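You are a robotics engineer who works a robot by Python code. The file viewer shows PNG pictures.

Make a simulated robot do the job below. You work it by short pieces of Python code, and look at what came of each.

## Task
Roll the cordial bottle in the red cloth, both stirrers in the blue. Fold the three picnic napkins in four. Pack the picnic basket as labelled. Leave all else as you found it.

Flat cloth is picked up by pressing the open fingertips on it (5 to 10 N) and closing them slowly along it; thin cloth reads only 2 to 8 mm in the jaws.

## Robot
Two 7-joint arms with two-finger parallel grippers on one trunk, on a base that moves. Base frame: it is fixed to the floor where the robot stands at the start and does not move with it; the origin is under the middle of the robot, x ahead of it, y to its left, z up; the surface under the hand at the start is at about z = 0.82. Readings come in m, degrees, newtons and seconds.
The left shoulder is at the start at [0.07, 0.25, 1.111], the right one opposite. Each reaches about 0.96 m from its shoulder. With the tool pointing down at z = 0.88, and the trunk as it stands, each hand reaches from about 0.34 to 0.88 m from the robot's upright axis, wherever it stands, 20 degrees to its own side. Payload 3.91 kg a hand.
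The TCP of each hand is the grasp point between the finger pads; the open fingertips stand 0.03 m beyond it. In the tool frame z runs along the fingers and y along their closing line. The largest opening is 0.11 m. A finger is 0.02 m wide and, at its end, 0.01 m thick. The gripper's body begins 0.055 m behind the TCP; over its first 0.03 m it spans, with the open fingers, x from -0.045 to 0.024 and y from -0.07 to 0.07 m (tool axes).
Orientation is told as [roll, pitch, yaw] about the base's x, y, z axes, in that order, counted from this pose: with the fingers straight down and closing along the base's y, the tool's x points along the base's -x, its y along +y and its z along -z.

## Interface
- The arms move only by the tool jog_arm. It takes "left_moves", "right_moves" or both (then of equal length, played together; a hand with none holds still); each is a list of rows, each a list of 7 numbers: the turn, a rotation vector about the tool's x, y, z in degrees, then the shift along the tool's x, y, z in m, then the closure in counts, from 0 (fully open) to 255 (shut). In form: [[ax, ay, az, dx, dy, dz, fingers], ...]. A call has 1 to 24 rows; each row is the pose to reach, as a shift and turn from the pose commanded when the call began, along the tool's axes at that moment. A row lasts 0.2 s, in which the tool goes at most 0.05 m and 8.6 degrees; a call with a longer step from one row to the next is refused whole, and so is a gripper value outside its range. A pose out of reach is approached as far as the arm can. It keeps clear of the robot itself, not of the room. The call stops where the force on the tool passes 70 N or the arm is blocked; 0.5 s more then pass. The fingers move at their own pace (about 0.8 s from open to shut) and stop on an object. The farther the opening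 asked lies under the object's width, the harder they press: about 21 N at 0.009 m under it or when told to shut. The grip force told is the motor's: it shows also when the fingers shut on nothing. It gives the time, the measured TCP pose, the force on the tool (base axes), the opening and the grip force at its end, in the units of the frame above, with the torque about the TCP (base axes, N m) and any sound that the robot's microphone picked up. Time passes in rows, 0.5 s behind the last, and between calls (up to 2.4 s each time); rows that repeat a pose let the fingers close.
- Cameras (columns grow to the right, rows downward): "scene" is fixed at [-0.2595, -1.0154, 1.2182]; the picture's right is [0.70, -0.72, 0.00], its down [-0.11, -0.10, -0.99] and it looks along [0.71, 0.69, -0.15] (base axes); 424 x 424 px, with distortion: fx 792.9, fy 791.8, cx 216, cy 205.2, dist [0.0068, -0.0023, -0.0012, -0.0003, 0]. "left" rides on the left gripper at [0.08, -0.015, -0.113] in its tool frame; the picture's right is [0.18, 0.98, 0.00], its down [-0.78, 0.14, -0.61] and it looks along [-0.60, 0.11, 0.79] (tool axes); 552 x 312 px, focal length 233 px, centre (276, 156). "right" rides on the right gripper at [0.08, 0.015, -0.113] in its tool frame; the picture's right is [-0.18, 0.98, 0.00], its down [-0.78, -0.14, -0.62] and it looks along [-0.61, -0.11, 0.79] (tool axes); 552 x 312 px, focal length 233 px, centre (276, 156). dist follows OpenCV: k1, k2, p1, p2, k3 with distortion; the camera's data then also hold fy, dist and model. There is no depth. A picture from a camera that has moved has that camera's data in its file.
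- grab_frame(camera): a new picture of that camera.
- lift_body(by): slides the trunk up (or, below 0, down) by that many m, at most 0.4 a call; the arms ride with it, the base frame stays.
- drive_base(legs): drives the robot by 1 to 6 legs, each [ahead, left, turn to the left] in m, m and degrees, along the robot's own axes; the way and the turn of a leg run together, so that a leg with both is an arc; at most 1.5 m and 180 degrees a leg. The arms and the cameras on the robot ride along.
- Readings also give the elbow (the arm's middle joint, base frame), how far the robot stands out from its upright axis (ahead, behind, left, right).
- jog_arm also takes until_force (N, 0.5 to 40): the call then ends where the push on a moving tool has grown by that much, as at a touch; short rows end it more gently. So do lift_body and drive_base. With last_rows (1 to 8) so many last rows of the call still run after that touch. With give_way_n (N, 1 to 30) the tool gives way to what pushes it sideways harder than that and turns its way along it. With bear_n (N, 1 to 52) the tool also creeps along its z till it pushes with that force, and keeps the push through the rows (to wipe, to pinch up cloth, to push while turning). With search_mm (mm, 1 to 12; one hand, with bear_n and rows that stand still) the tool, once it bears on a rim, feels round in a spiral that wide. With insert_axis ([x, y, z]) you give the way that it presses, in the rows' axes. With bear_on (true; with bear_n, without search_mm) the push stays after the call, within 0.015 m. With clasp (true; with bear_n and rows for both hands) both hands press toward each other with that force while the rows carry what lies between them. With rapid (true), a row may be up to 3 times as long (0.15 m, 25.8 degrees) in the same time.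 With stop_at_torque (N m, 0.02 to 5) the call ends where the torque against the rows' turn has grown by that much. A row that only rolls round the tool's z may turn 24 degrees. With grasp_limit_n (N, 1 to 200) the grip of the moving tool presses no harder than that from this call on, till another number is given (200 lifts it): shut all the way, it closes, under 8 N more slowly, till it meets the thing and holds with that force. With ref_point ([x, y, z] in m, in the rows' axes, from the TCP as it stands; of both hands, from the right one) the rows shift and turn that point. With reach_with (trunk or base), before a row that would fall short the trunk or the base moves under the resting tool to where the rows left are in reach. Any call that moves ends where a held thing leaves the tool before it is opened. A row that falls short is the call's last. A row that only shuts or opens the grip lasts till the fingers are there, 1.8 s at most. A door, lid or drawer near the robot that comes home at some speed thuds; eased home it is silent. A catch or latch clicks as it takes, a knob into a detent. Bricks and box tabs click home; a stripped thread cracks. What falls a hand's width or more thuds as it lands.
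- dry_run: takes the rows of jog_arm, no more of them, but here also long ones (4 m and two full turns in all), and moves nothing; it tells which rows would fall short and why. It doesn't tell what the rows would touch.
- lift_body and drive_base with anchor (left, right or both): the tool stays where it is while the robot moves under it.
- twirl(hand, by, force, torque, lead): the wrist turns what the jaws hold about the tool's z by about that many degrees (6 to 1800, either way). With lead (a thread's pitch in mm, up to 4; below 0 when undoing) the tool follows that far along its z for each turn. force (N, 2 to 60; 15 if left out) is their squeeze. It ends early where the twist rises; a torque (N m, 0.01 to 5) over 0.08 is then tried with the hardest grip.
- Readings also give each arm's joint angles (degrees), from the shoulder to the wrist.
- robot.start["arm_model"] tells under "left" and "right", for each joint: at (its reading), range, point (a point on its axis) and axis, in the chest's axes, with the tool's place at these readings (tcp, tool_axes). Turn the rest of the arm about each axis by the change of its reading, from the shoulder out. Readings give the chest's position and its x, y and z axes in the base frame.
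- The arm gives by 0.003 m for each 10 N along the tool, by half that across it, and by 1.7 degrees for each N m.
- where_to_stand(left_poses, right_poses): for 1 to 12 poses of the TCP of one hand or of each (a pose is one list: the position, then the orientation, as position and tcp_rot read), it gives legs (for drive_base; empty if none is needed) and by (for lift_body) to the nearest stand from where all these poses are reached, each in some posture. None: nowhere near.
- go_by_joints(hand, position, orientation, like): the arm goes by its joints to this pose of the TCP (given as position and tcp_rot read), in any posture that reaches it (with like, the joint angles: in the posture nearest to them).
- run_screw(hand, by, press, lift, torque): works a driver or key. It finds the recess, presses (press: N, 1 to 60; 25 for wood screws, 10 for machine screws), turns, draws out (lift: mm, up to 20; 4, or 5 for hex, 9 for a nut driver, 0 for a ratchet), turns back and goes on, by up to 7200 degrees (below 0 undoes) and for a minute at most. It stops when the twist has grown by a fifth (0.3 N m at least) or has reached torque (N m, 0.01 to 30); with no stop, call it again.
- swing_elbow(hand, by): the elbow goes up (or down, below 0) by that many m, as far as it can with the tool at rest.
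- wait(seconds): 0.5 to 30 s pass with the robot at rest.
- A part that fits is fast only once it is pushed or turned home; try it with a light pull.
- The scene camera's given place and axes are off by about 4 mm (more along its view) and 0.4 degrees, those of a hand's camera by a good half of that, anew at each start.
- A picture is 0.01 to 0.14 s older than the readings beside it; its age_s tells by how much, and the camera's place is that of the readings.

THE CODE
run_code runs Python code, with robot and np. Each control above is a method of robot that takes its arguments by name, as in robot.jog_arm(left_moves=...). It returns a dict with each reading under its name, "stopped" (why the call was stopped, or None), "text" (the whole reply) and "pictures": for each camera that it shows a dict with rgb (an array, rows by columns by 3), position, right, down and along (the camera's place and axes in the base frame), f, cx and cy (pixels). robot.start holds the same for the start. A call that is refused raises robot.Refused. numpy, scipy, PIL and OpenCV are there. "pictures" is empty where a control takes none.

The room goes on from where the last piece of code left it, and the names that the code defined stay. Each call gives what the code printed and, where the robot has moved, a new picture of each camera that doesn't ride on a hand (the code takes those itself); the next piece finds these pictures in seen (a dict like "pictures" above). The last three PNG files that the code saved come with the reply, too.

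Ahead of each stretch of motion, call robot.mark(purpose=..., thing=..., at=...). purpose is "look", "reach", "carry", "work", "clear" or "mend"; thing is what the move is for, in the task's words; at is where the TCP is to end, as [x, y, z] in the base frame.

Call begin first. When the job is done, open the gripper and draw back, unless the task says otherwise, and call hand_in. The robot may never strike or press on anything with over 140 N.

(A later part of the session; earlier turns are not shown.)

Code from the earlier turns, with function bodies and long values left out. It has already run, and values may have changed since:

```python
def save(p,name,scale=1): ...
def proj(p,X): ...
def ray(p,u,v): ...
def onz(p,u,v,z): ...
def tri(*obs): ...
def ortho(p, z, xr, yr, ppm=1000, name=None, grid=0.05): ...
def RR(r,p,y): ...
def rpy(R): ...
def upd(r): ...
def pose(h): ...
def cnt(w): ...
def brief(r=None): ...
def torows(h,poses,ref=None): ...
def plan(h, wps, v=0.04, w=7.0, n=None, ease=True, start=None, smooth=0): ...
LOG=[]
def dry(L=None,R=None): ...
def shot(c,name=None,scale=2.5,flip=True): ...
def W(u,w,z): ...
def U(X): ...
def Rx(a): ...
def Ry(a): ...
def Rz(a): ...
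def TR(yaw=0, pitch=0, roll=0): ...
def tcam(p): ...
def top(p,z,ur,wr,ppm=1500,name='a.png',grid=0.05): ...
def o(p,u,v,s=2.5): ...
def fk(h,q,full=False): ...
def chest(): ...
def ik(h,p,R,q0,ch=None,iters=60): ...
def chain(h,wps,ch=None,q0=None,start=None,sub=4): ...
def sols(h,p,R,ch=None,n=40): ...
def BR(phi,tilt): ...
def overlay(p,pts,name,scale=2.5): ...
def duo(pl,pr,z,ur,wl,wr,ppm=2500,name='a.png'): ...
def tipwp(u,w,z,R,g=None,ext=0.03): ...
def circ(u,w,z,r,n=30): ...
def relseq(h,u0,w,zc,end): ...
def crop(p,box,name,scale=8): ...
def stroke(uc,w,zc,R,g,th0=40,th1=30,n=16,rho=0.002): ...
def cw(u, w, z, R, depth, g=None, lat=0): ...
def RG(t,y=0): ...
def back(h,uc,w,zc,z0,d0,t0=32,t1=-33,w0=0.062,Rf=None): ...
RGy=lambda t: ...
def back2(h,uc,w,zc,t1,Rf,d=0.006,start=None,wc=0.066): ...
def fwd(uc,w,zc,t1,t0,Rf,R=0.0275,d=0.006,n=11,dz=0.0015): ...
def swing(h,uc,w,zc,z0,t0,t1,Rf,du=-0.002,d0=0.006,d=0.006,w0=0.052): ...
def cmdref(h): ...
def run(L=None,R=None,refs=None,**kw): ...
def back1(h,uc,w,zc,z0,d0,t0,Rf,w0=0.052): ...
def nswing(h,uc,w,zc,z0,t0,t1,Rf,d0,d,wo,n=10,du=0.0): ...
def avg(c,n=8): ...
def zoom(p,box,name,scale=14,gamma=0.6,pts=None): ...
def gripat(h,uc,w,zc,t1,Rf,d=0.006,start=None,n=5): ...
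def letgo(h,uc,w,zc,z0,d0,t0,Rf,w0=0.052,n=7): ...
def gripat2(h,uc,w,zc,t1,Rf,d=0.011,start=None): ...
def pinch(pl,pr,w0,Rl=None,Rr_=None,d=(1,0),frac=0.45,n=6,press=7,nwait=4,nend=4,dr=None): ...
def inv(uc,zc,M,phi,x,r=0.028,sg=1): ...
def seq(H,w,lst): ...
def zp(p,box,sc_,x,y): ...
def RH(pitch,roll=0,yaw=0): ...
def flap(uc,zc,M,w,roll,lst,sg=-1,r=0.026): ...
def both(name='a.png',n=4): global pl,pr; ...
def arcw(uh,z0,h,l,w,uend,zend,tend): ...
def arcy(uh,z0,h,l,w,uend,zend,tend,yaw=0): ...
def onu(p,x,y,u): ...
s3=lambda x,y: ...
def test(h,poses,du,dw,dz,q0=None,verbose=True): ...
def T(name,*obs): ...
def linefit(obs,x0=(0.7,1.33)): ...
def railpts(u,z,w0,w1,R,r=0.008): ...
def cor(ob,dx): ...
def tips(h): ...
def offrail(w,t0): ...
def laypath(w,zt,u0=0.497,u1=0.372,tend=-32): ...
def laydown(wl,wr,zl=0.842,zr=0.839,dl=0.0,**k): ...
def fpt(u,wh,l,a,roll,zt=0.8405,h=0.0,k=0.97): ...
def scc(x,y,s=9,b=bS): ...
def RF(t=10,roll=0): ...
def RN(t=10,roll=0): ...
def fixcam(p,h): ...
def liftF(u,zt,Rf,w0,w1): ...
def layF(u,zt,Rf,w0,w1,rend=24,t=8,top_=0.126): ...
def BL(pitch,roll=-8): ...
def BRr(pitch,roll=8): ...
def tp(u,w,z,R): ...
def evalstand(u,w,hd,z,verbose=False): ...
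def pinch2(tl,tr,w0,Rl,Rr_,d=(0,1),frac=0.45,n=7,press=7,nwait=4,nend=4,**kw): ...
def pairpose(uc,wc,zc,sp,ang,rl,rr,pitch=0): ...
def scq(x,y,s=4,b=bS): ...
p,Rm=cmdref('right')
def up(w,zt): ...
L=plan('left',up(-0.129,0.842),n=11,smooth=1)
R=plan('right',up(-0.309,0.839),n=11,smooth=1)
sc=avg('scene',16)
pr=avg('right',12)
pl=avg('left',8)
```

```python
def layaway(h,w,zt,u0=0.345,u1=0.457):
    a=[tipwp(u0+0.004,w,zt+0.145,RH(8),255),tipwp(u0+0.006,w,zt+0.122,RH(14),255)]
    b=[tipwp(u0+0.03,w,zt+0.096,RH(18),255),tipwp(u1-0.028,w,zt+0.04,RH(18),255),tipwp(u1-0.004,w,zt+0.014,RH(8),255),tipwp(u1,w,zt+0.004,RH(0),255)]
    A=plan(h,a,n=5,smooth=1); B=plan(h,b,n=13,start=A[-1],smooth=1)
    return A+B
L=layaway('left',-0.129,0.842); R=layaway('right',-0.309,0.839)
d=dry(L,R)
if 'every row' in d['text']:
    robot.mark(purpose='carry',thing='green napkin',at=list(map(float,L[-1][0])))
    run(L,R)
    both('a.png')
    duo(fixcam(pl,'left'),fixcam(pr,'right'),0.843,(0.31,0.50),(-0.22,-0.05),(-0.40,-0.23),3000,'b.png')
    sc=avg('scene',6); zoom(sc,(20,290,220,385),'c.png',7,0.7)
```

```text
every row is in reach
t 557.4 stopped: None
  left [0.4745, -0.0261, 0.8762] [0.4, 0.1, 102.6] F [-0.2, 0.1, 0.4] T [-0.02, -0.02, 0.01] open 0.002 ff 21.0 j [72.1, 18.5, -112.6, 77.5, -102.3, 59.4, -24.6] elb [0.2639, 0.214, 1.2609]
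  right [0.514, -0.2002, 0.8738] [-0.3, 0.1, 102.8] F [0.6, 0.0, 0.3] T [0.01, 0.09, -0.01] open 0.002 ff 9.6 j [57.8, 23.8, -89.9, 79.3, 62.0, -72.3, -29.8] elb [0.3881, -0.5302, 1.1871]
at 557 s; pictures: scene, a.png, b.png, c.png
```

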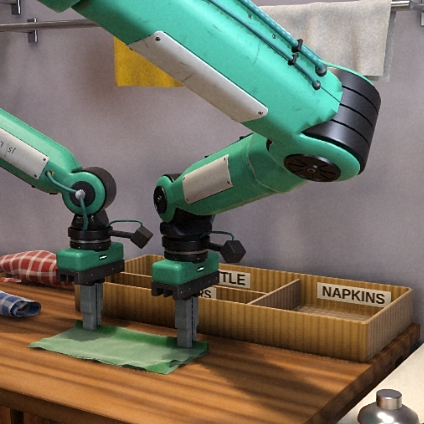

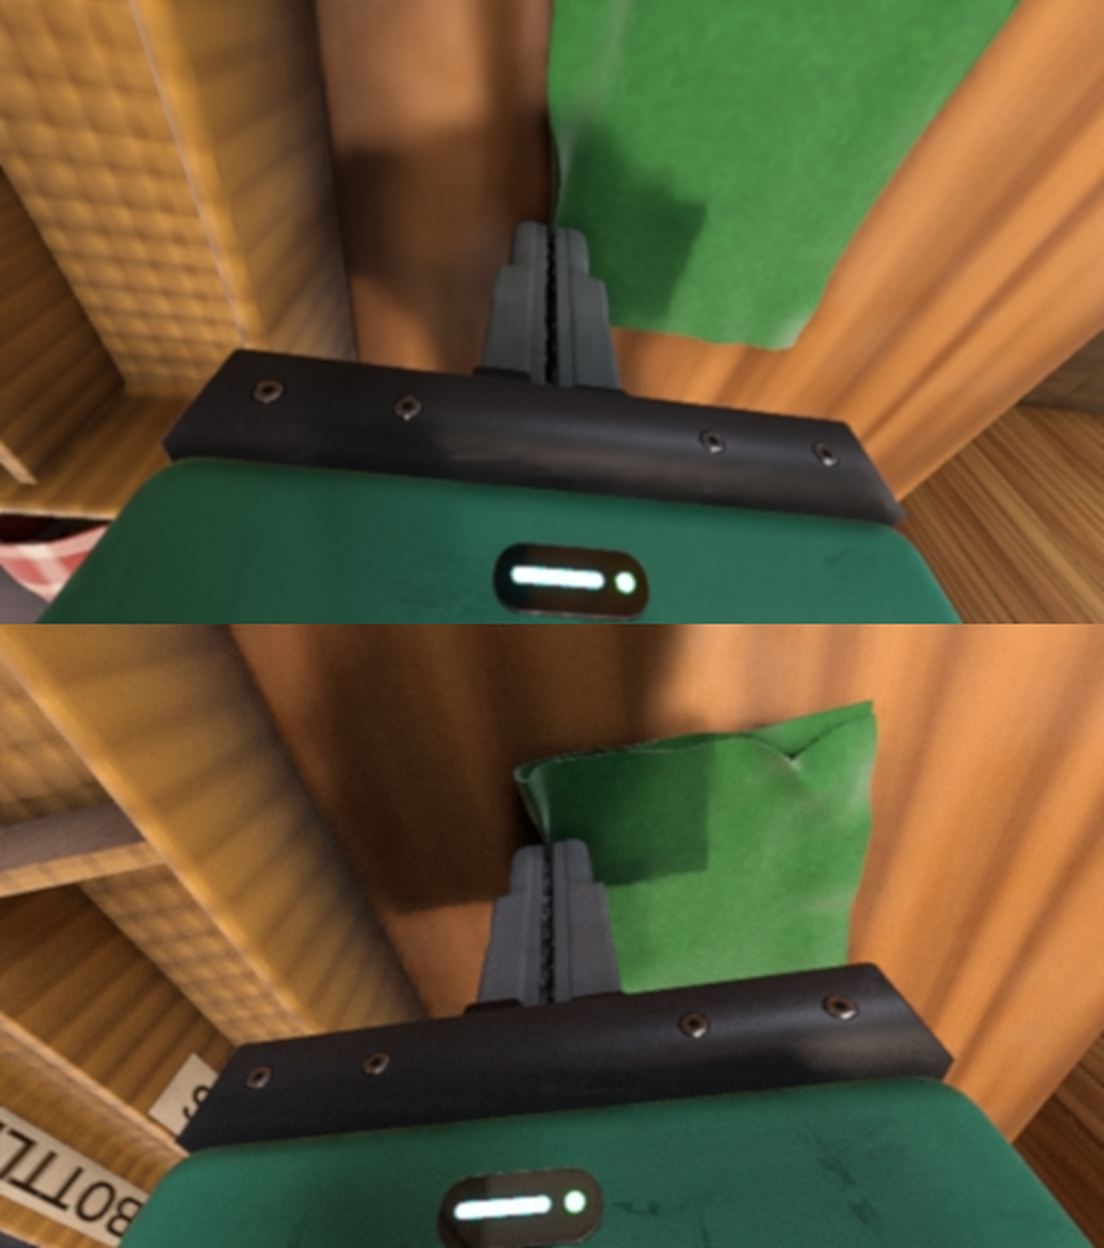

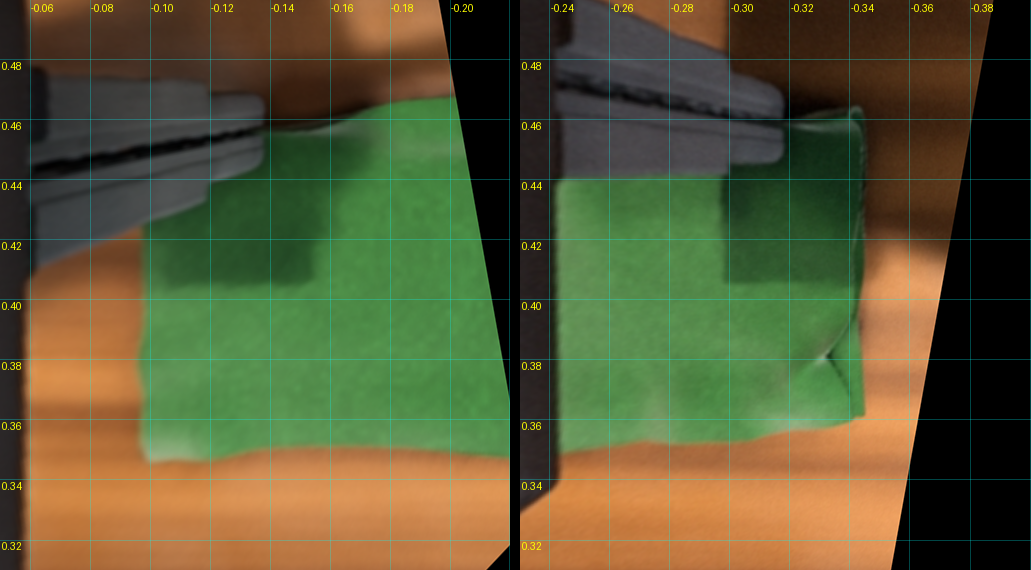

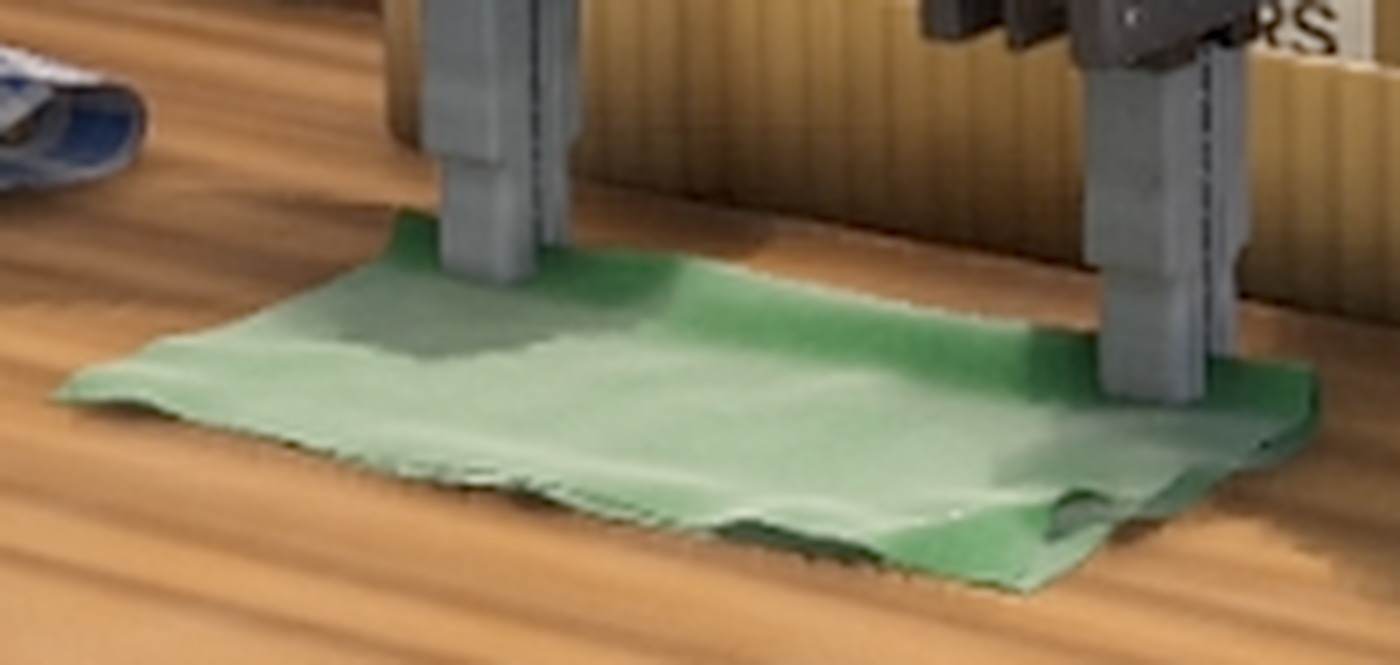

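```python
def reldrag(w,zt,u1,drag,s=1):
    Q=[tipwp(u1,w,zt+0.001,RH(0),255)]*3
    for op,dr in[(0.012,0),(0.018,0),(0.024,0.25),(0.024,0.6),(0.024,1.0),(0.024,1.0)]:
        Q.append(tipwp(u1+s*(op/2-0.001+dr*drag),w,zt+0.001,RH(0),cnt(op)))
    return Q
robot.mark(purpose='clear',thing='green napkin',at=list(map(float,W(0.477,-0.129,0.873))))
run(reldrag(-0.129,0.842,0.457,0.009),reldrag(-0.309,0.839,0.457,0.008),bear_n=2.5)
print(tips('left'),tips('right'))
both('a.png')
duo(fixcam(pl,'left'),fixcam(pr,'right'),0.843,(0.31,0.50),(-0.22,-0.05),(-0.40,-0.23),3000,'b.png')
sc=avg('scene',6); zoom(sc,(20,290,220,385),'c.png',7,0.7)
```

```text
t 559.6 stopped: None
  left [0.4931, -0.0209, 0.8734] [-0.4, -0.1, 102.5] F [-0.6, -0.1, 1.7] T [0.04, -0.03, 0.01] open 0.0241 ff 0.3 j [71.7, 17.3, -112.0, 73.5, -101.5, 59.2, -27.5] elb [0.2671, 0.2061, 1.258]
  right [0.5328, -0.1965, 0.8688] [-0.1, 0.0, 102.8] F [-0.1, -0.3, 2.5] T [-0.02, 0.12, -0.01] open 0.0244 ff 0.1 j [57.9, 22.0, -89.2, 74.3, 63.2, -71.6, -33.2] elb [0.389, -0.518, 1.1861]
[ 0.4767 -0.1287  0.8434] [ 0.4766 -0.3088  0.8388]
at 560 s; pictures: scene, a.png, b.png, c.png
```

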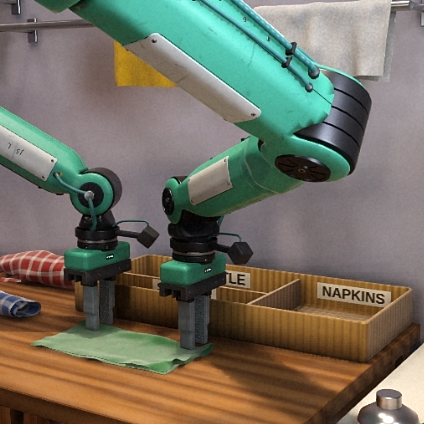

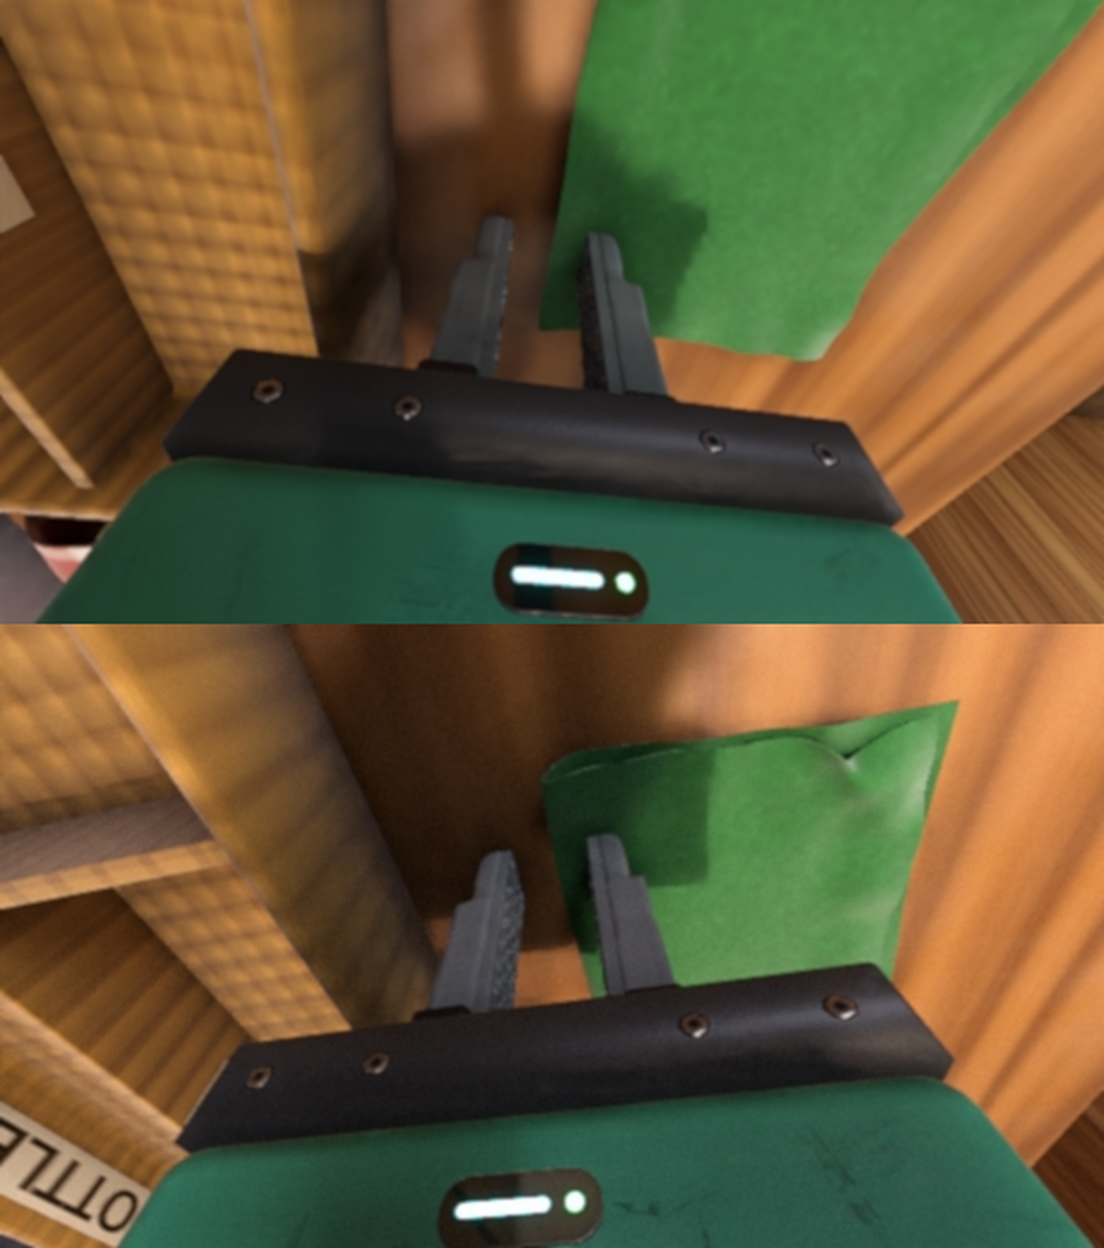

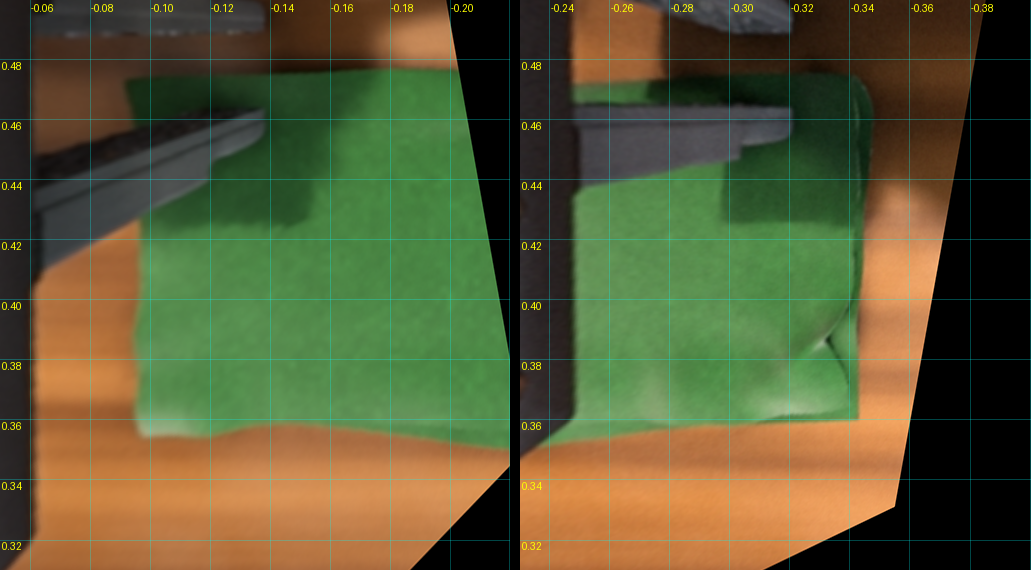

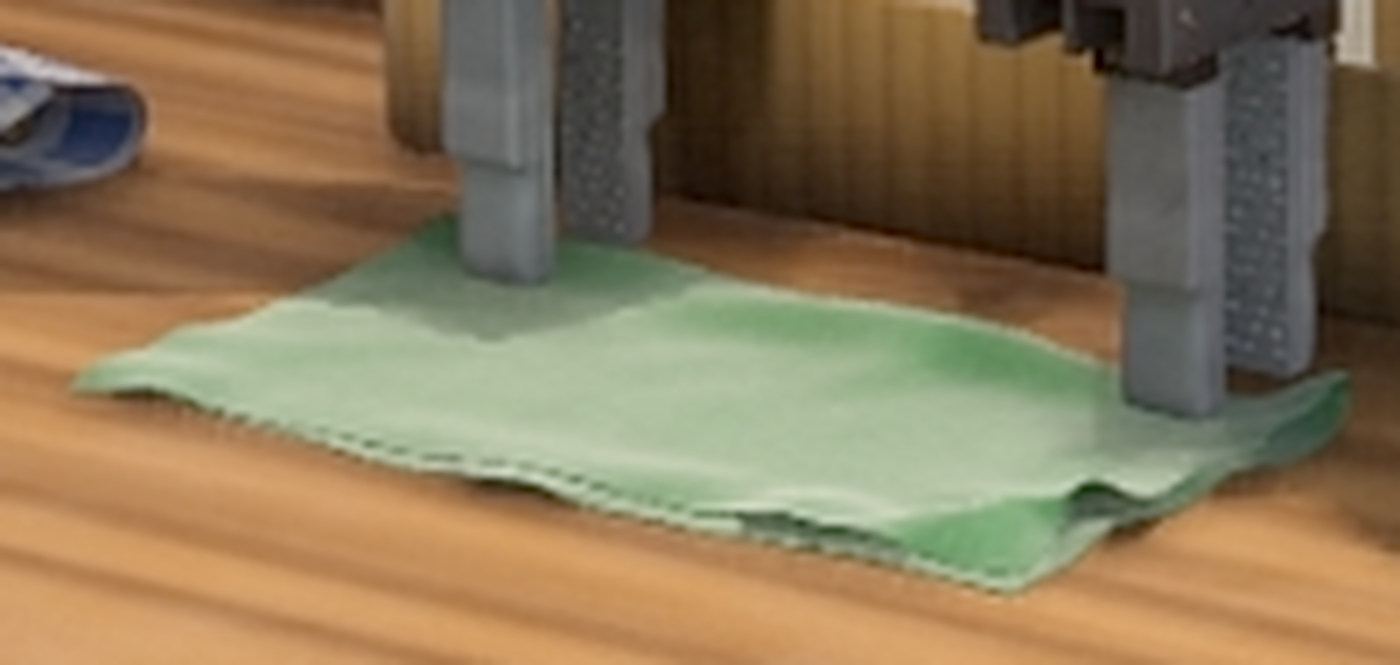

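```python
L=[tipwp(0.477+d,-0.129,0.843,RH(0),cnt(0.024)) for d in(0.003,0.006,0.008,0.008)]
R=[tipwp(0.476+d,-0.309,0.839,RH(0),cnt(0.024)) for d in(0.003,0.006,0.007,0.007)]
run(L,R,bear_n=2.5,quiet=True)
L=plan('left',[tipwp(0.485,-0.129,0.868,RH(0),cnt(0.028)),tipwp(0.478,-0.122,0.895,TR(125,3),cnt(0.045)),tipwp(0.472,-0.135,0.90,TR(168,8),cnt(0.058)),tipwp(0.466,-0.219,0.875,RF(10),cnt(0.06))],n=18,smooth=1)
R=plan('right',[tipwp(0.483,-0.309,0.865,RH(0),cnt(0.028)),tipwp(0.42,-0.322,0.892,TR(55,-3),cnt(0.045)),tipwp(0.362,-0.305,0.897,TR(12,-10),cnt(0.058)),tipwp(0.363,-0.219,0.872,RN(13),cnt(0.06))],n=18,smooth=1)
d=dry(L,R)
if 'every row' in d['text']:
    robot.mark(purpose='reach',thing='green napkin',at=list(map(float,R[-1][0])))
    run(L,R)
    both('a.png',8)
    duo(fixcam(pl,'left'),fixcam(pr,'right'),0.842,(0.32,0.52),(-0.37,-0.07),(-0.37,-0.07),2600,'b.png')
    sc=avg('scene',6); zoom(sc,(20,290,220,385),'c.png',7,0.7)
```

```text
every row is in reach
t 565.6 stopped: None
  left [0.5077, -0.1089, 0.906] [0.2, -9.7, -167.5] F [-0.1, -0.3, 0.2] T [0.05, -0.03, 0.01] open 0.0601 ff 0.0 j [70.5, 6.6, -104.8, 62.8, -91.8, 71.3, 57.3] elb [0.2931, 0.1351, 1.2471]
  right [0.3954, -0.1357, 0.901] [0.3, -13.0, 12.5] F [0.6, -0.2, 0.2] T [0.05, 0.1, -0.01] open 0.0611 ff 0.1 j [41.5, 19.5, -78.5, 99.5, 31.6, -86.7, 75.9] elb [0.323, -0.5161, 1.0999]
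at 566 s; pictures: scene, a.png, b.png, c.png
```

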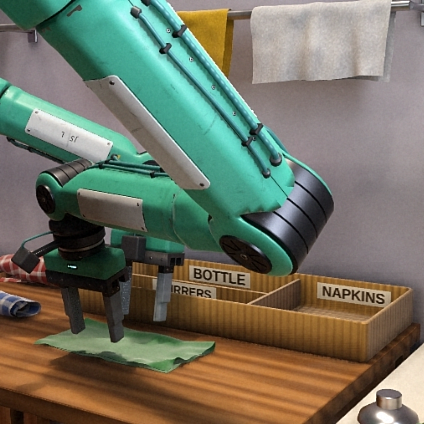

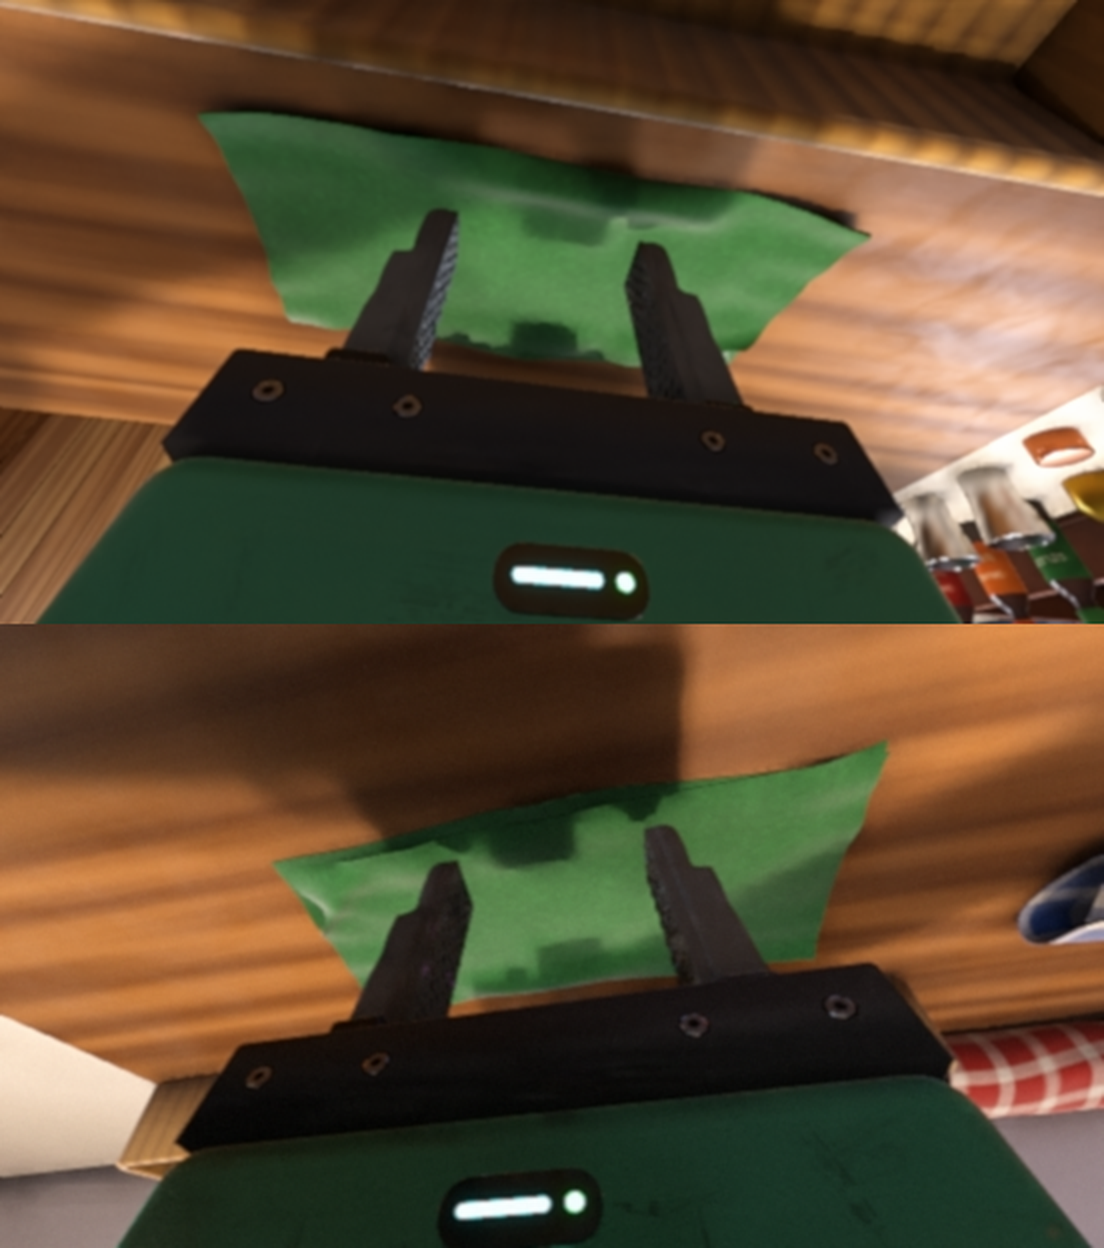

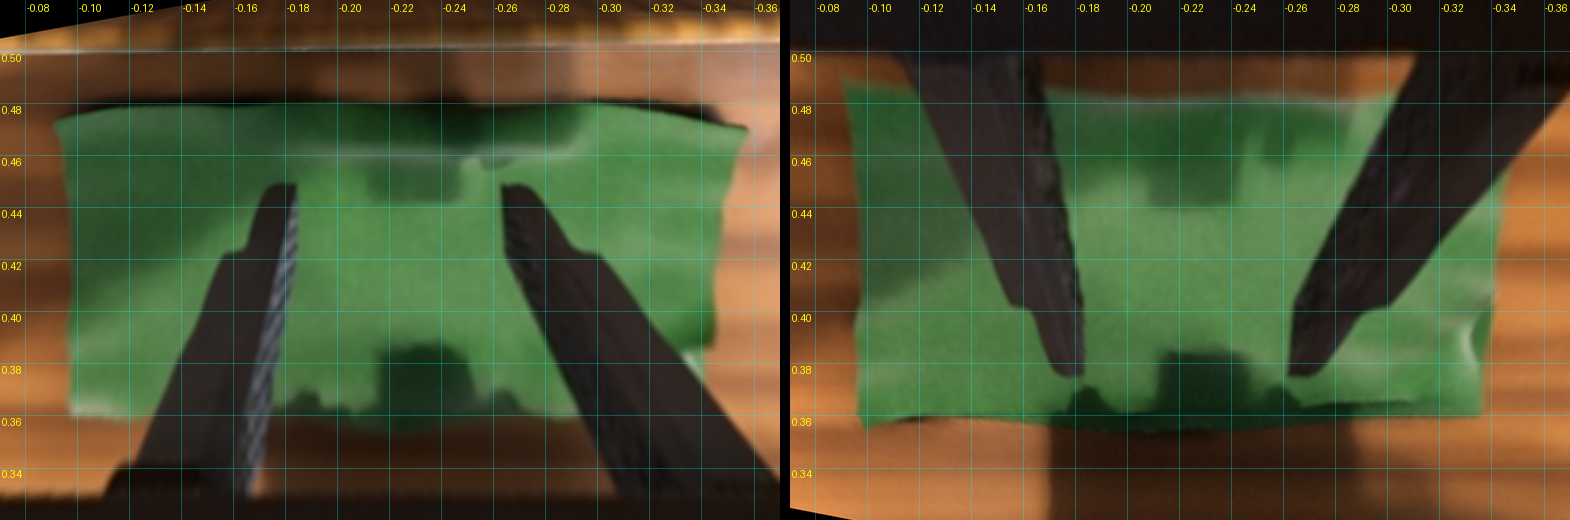

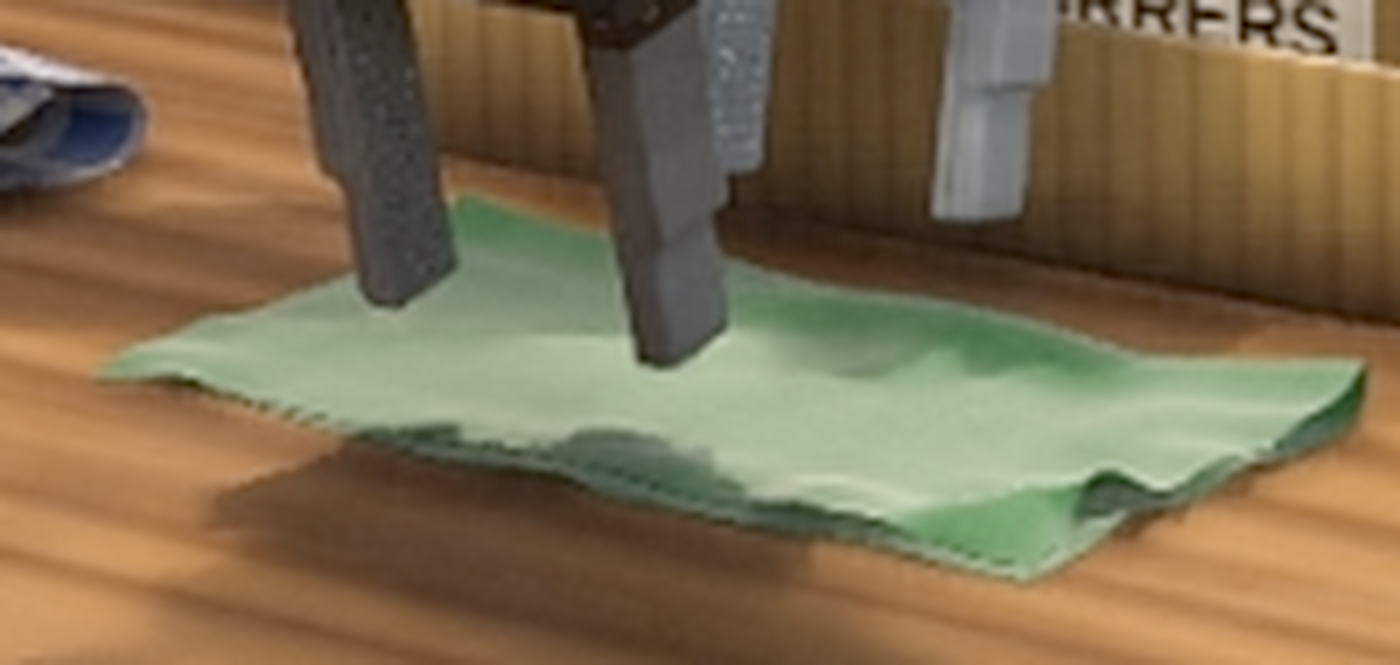

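```python
pr=avg('right',20)
q=fixcam(pr,'right'); q=dict(q); q['rgb']=(np.clip(q['rgb']/160,0,1)**0.6*255)
top(q,0.8395,(0.335,0.40),(-0.29,-0.15),9000,'a.png',0.01)
print(tips('left'),tips('right'))
```

```text
[ 0.4663 -0.2179  0.8764] [ 0.3626 -0.2192  0.8718]
at 566 s; pictures: a.png
```

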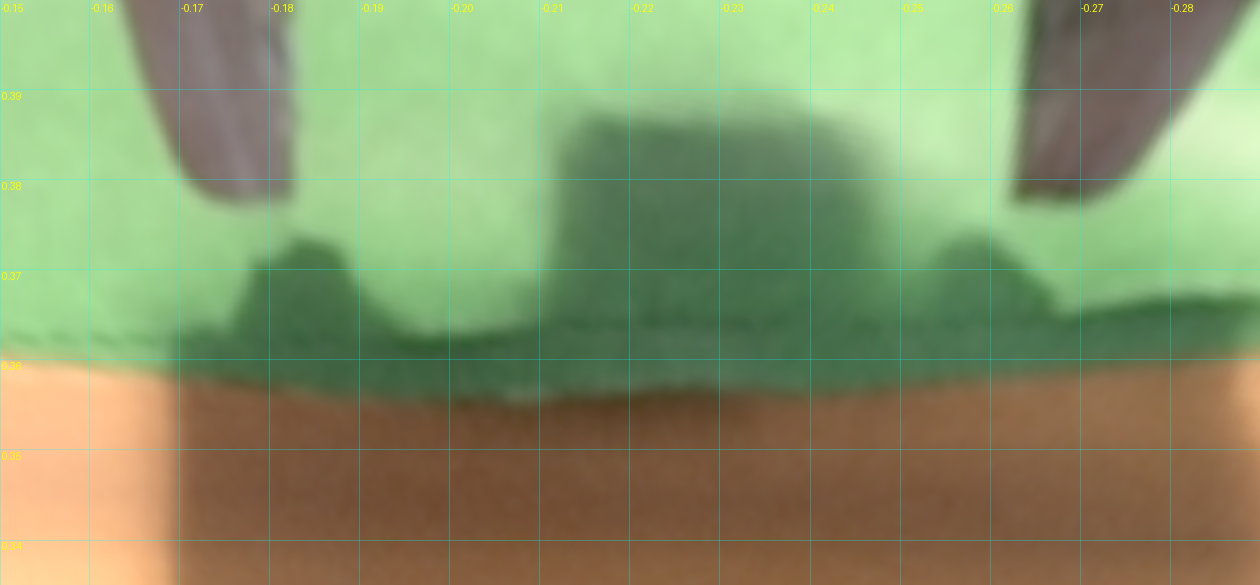

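```python
P,Rm=pose('right'); c=P+0.03*Rm[:,2]+0.01*Rm[:,0]; print(U(c)); x,y=proj(fixcam(pr,'right'),c); print(U(onz(fixcam(pr,'right'),x,y,0.8395)))
Rl,Rr_=RF(10),RN(13)
uf,un=0.469,0.3665
robot.mark(purpose='reach',thing='green napkin',at=list(map(float,tipwp(un,-0.218,0.842,Rr_)[0])))
L=plan('left',[tipwp(uf,-0.2195,0.848,Rl,cnt(0.052))],n=4); R=plan('right',[tipwp(un,-0.218,0.845,Rr_,cnt(0.052))],n=4)
run(L,R,quiet=True); print(tips('left'),tips('right'))
pr=avg('right',10); q=dict(fixcam(pr,'right')); q['rgb']=(np.clip(q['rgb']/160,0,1)**0.6*255)
top(q,0.8395,(0.335,0.40),(-0.29,-0.15),9000,'a.png',0.01)
pl=avg('left',6); top(fixcam(pl,'left'),0.843,(0.42,0.51),(-0.29,-0.15),7000,'b.png',0.01)
```

```text
[ 0.3529 -0.2191  0.8695]
[ 0.3775 -0.2228  0.8395]
[ 0.4686 -0.2194  0.8471] [ 0.3666 -0.2174  0.845 ]
at 567 s; pictures: scene, a.png, b.png
```

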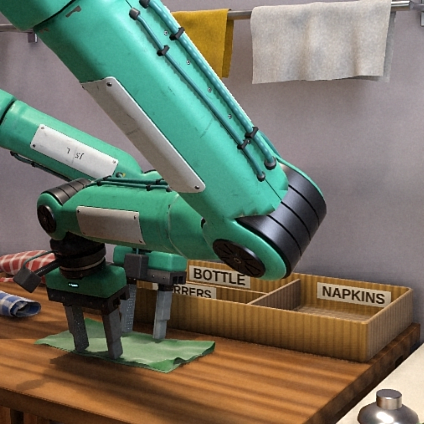

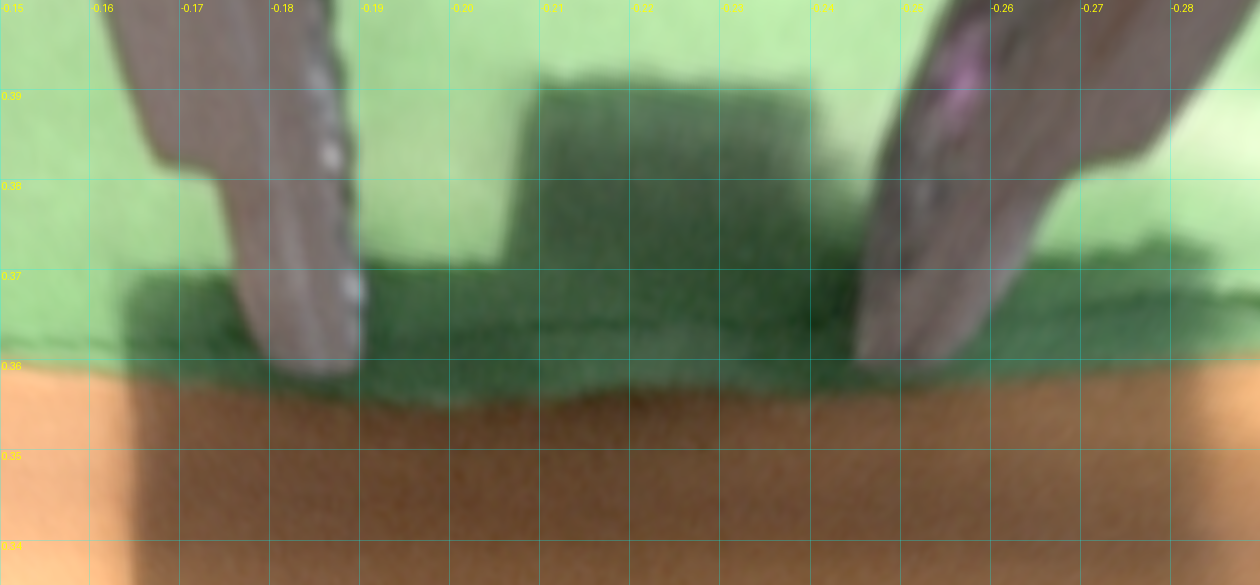

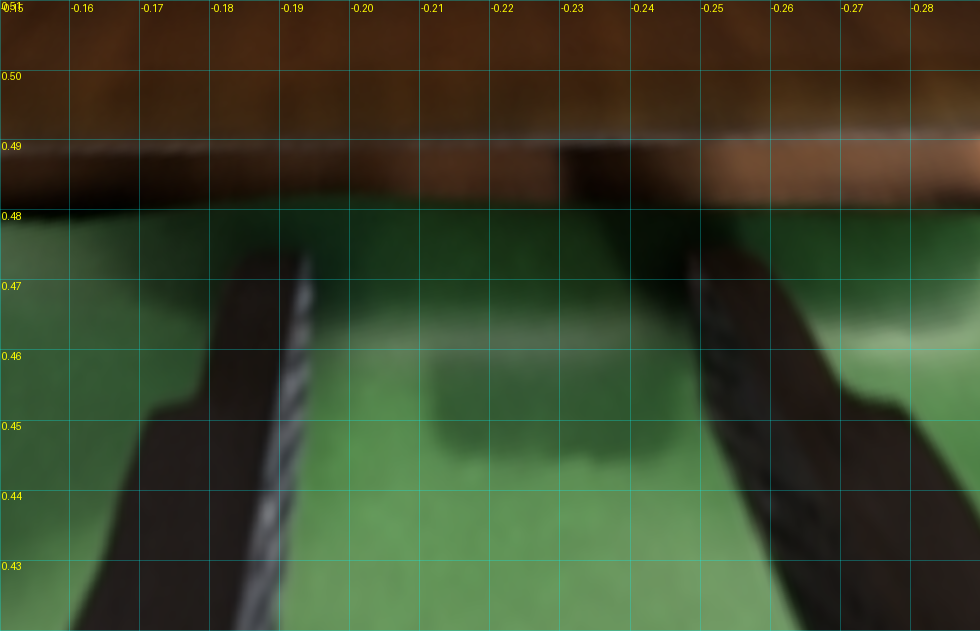

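```python
def pinch3(tl,tr,Rl,Rr_,w0=0.052,n=9,press=7,nwait=5,nend=4,wl=0.009):
    ops=[cnt(w0)]*nwait+[cnt(x) for x in np.linspace(w0,wl,n+1)[1:]]+[255]*nend
    return run([tipwp(*tl,Rl,g) for g in ops],[tipwp(*tr,Rr_,g) for g in ops],bear_n=press)
pinch3((0.471,-0.2195,0.8445),(0.3662,-0.218,0.8418),Rl,Rr_)
print(tips('left'),tips('right'))
both('a.png',6)
sc=avg('scene',8); zoom(sc,(20,290,220,385),'c.png',7,0.7)
zoom(pr,(200,70,360,150),'b.png',8,0.5)
```

```text
t 571.6 stopped: None
  left [0.5129, -0.1103, 0.8741] [0.1, -9.8, -167.4] F [-1.0, 0.2, 9.4] T [0.09, -0.02, 0.01] open 0.003 ff 13.1 j [67.5, 3.8, -105.1, 55.8, -92.0, 69.6, 53.7] elb [0.2911, 0.1149, 1.2272]
  right [0.3997, -0.1328, 0.8701] [0.1, -13.3, 12.7] F [1.0, 0.3, 5.5] T [0.09, 0.1, -0.01] open 0.0083 ff 20.8 j [40.5, 18.4, -79.9, 94.7, 30.1, -82.6, 75.0] elb [0.318, -0.5099, 1.0941]
[ 0.471  -0.2204  0.8445] [ 0.3676 -0.2174  0.8409]
at 572 s; pictures: scene, a.png, c.png, b.png
```

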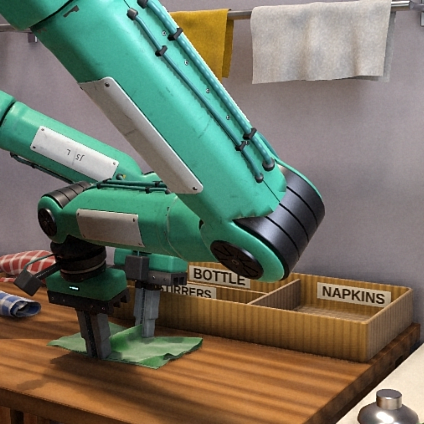

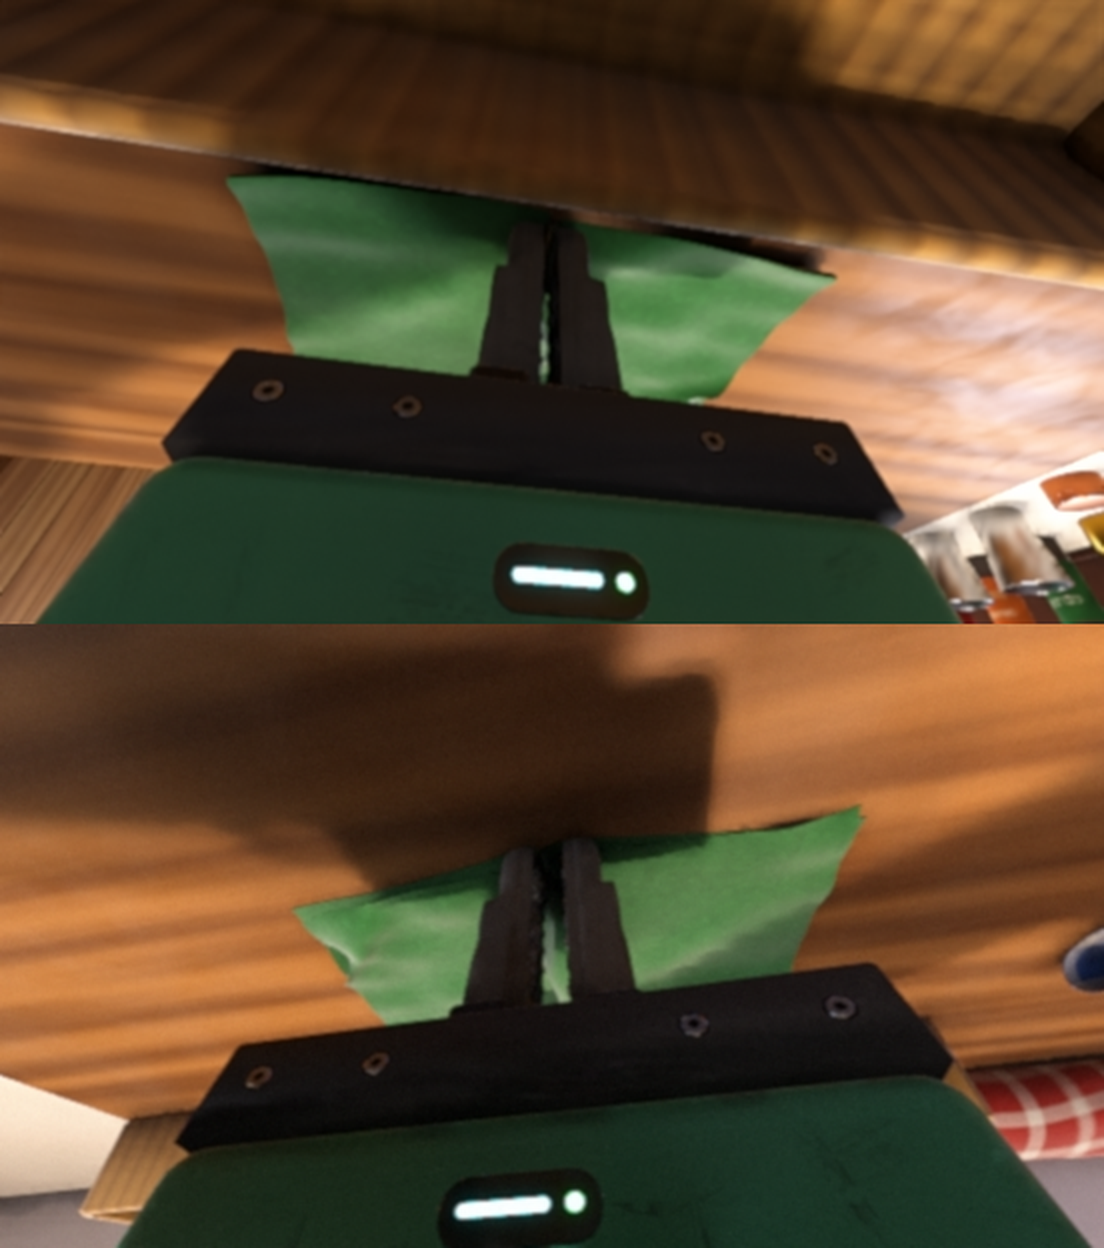

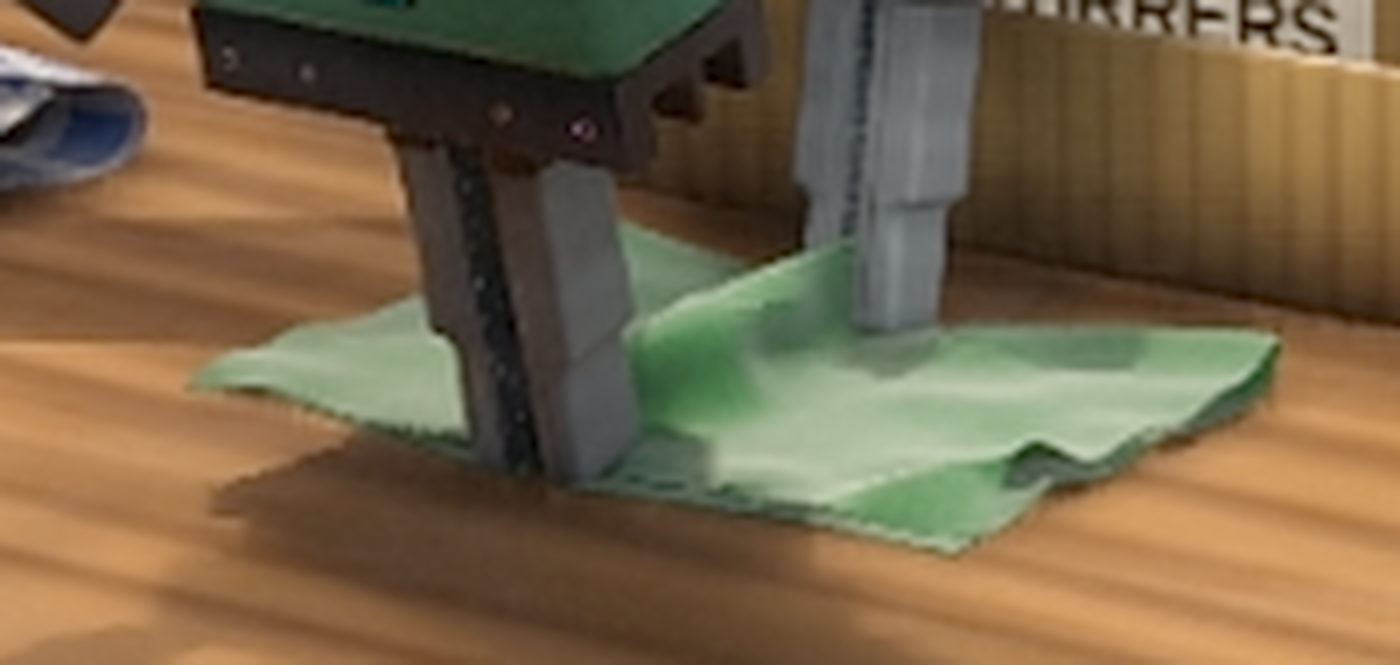

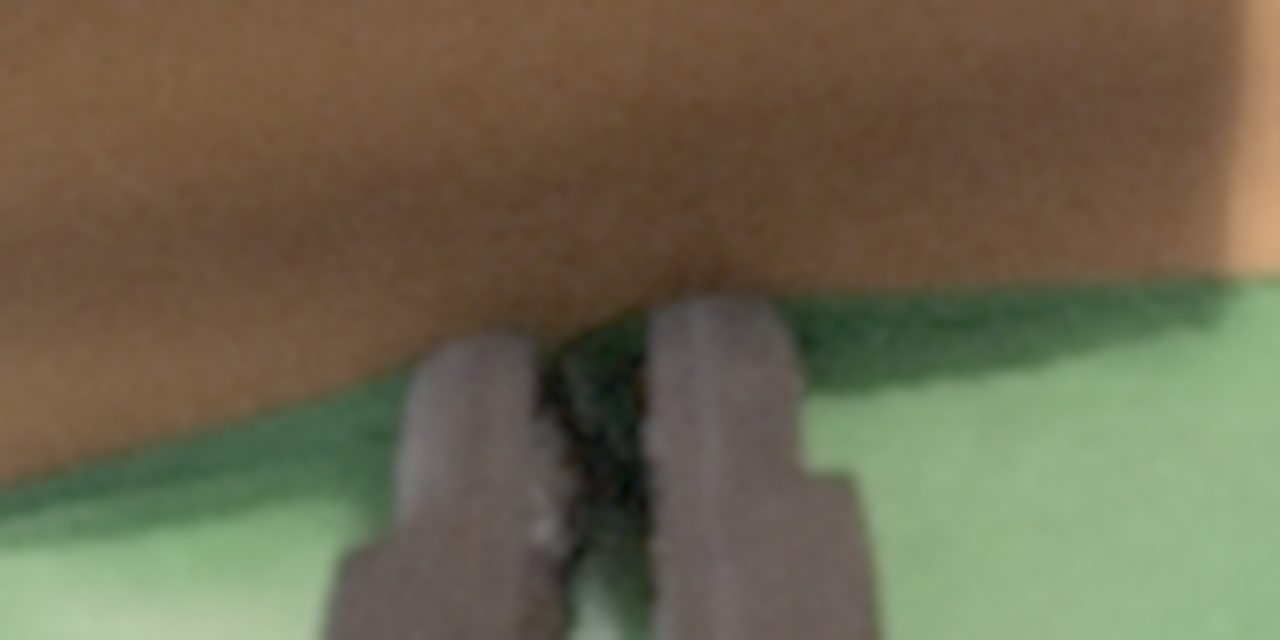

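```python
L=plan('left',[tipwp(0.471,-0.2195,0.865,Rl,255),tipwp(0.471,-0.2195,0.985,Rl,255)],n=12)
R=plan('right',[tipwp(0.3672,-0.218,0.862,Rr_,255),tipwp(0.3672,-0.218,0.982,Rr_,255)],n=12)
robot.mark(purpose='work',thing='green napkin',at=list(map(float,R[-1][0])))
run(L,R)
both('a.png',4)
sc=avg('scene',8); zoom(sc,(50,220,210,385),'c.png',7,0.6)
```

```text
t 574.5 stopped: None
  left [0.5128, -0.1089, 1.0138] [0.0, -10.5, -167.3] F [-0.3, -0.2, 0.1] T [0.04, -0.06, 0.02] open 0.003 ff 13.4 j [78.8, 10.0, -100.8, 72.0, -87.5, 79.3, 61.5] elb [0.3021, 0.1622, 1.3042]
  right [0.4003, -0.1342, 1.0097] [0.0, -12.8, 12.6] F [0.7, -0.2, 0.1] T [0.06, 0.11, 0.0] open 0.0079 ff 20.3 j [47.8, 19.4, -72.9, 109.0, 39.3, -99.6, 77.3] elb [0.353, -0.509, 1.1308]
at 576 s; pictures: scene, a.png, c.png
```

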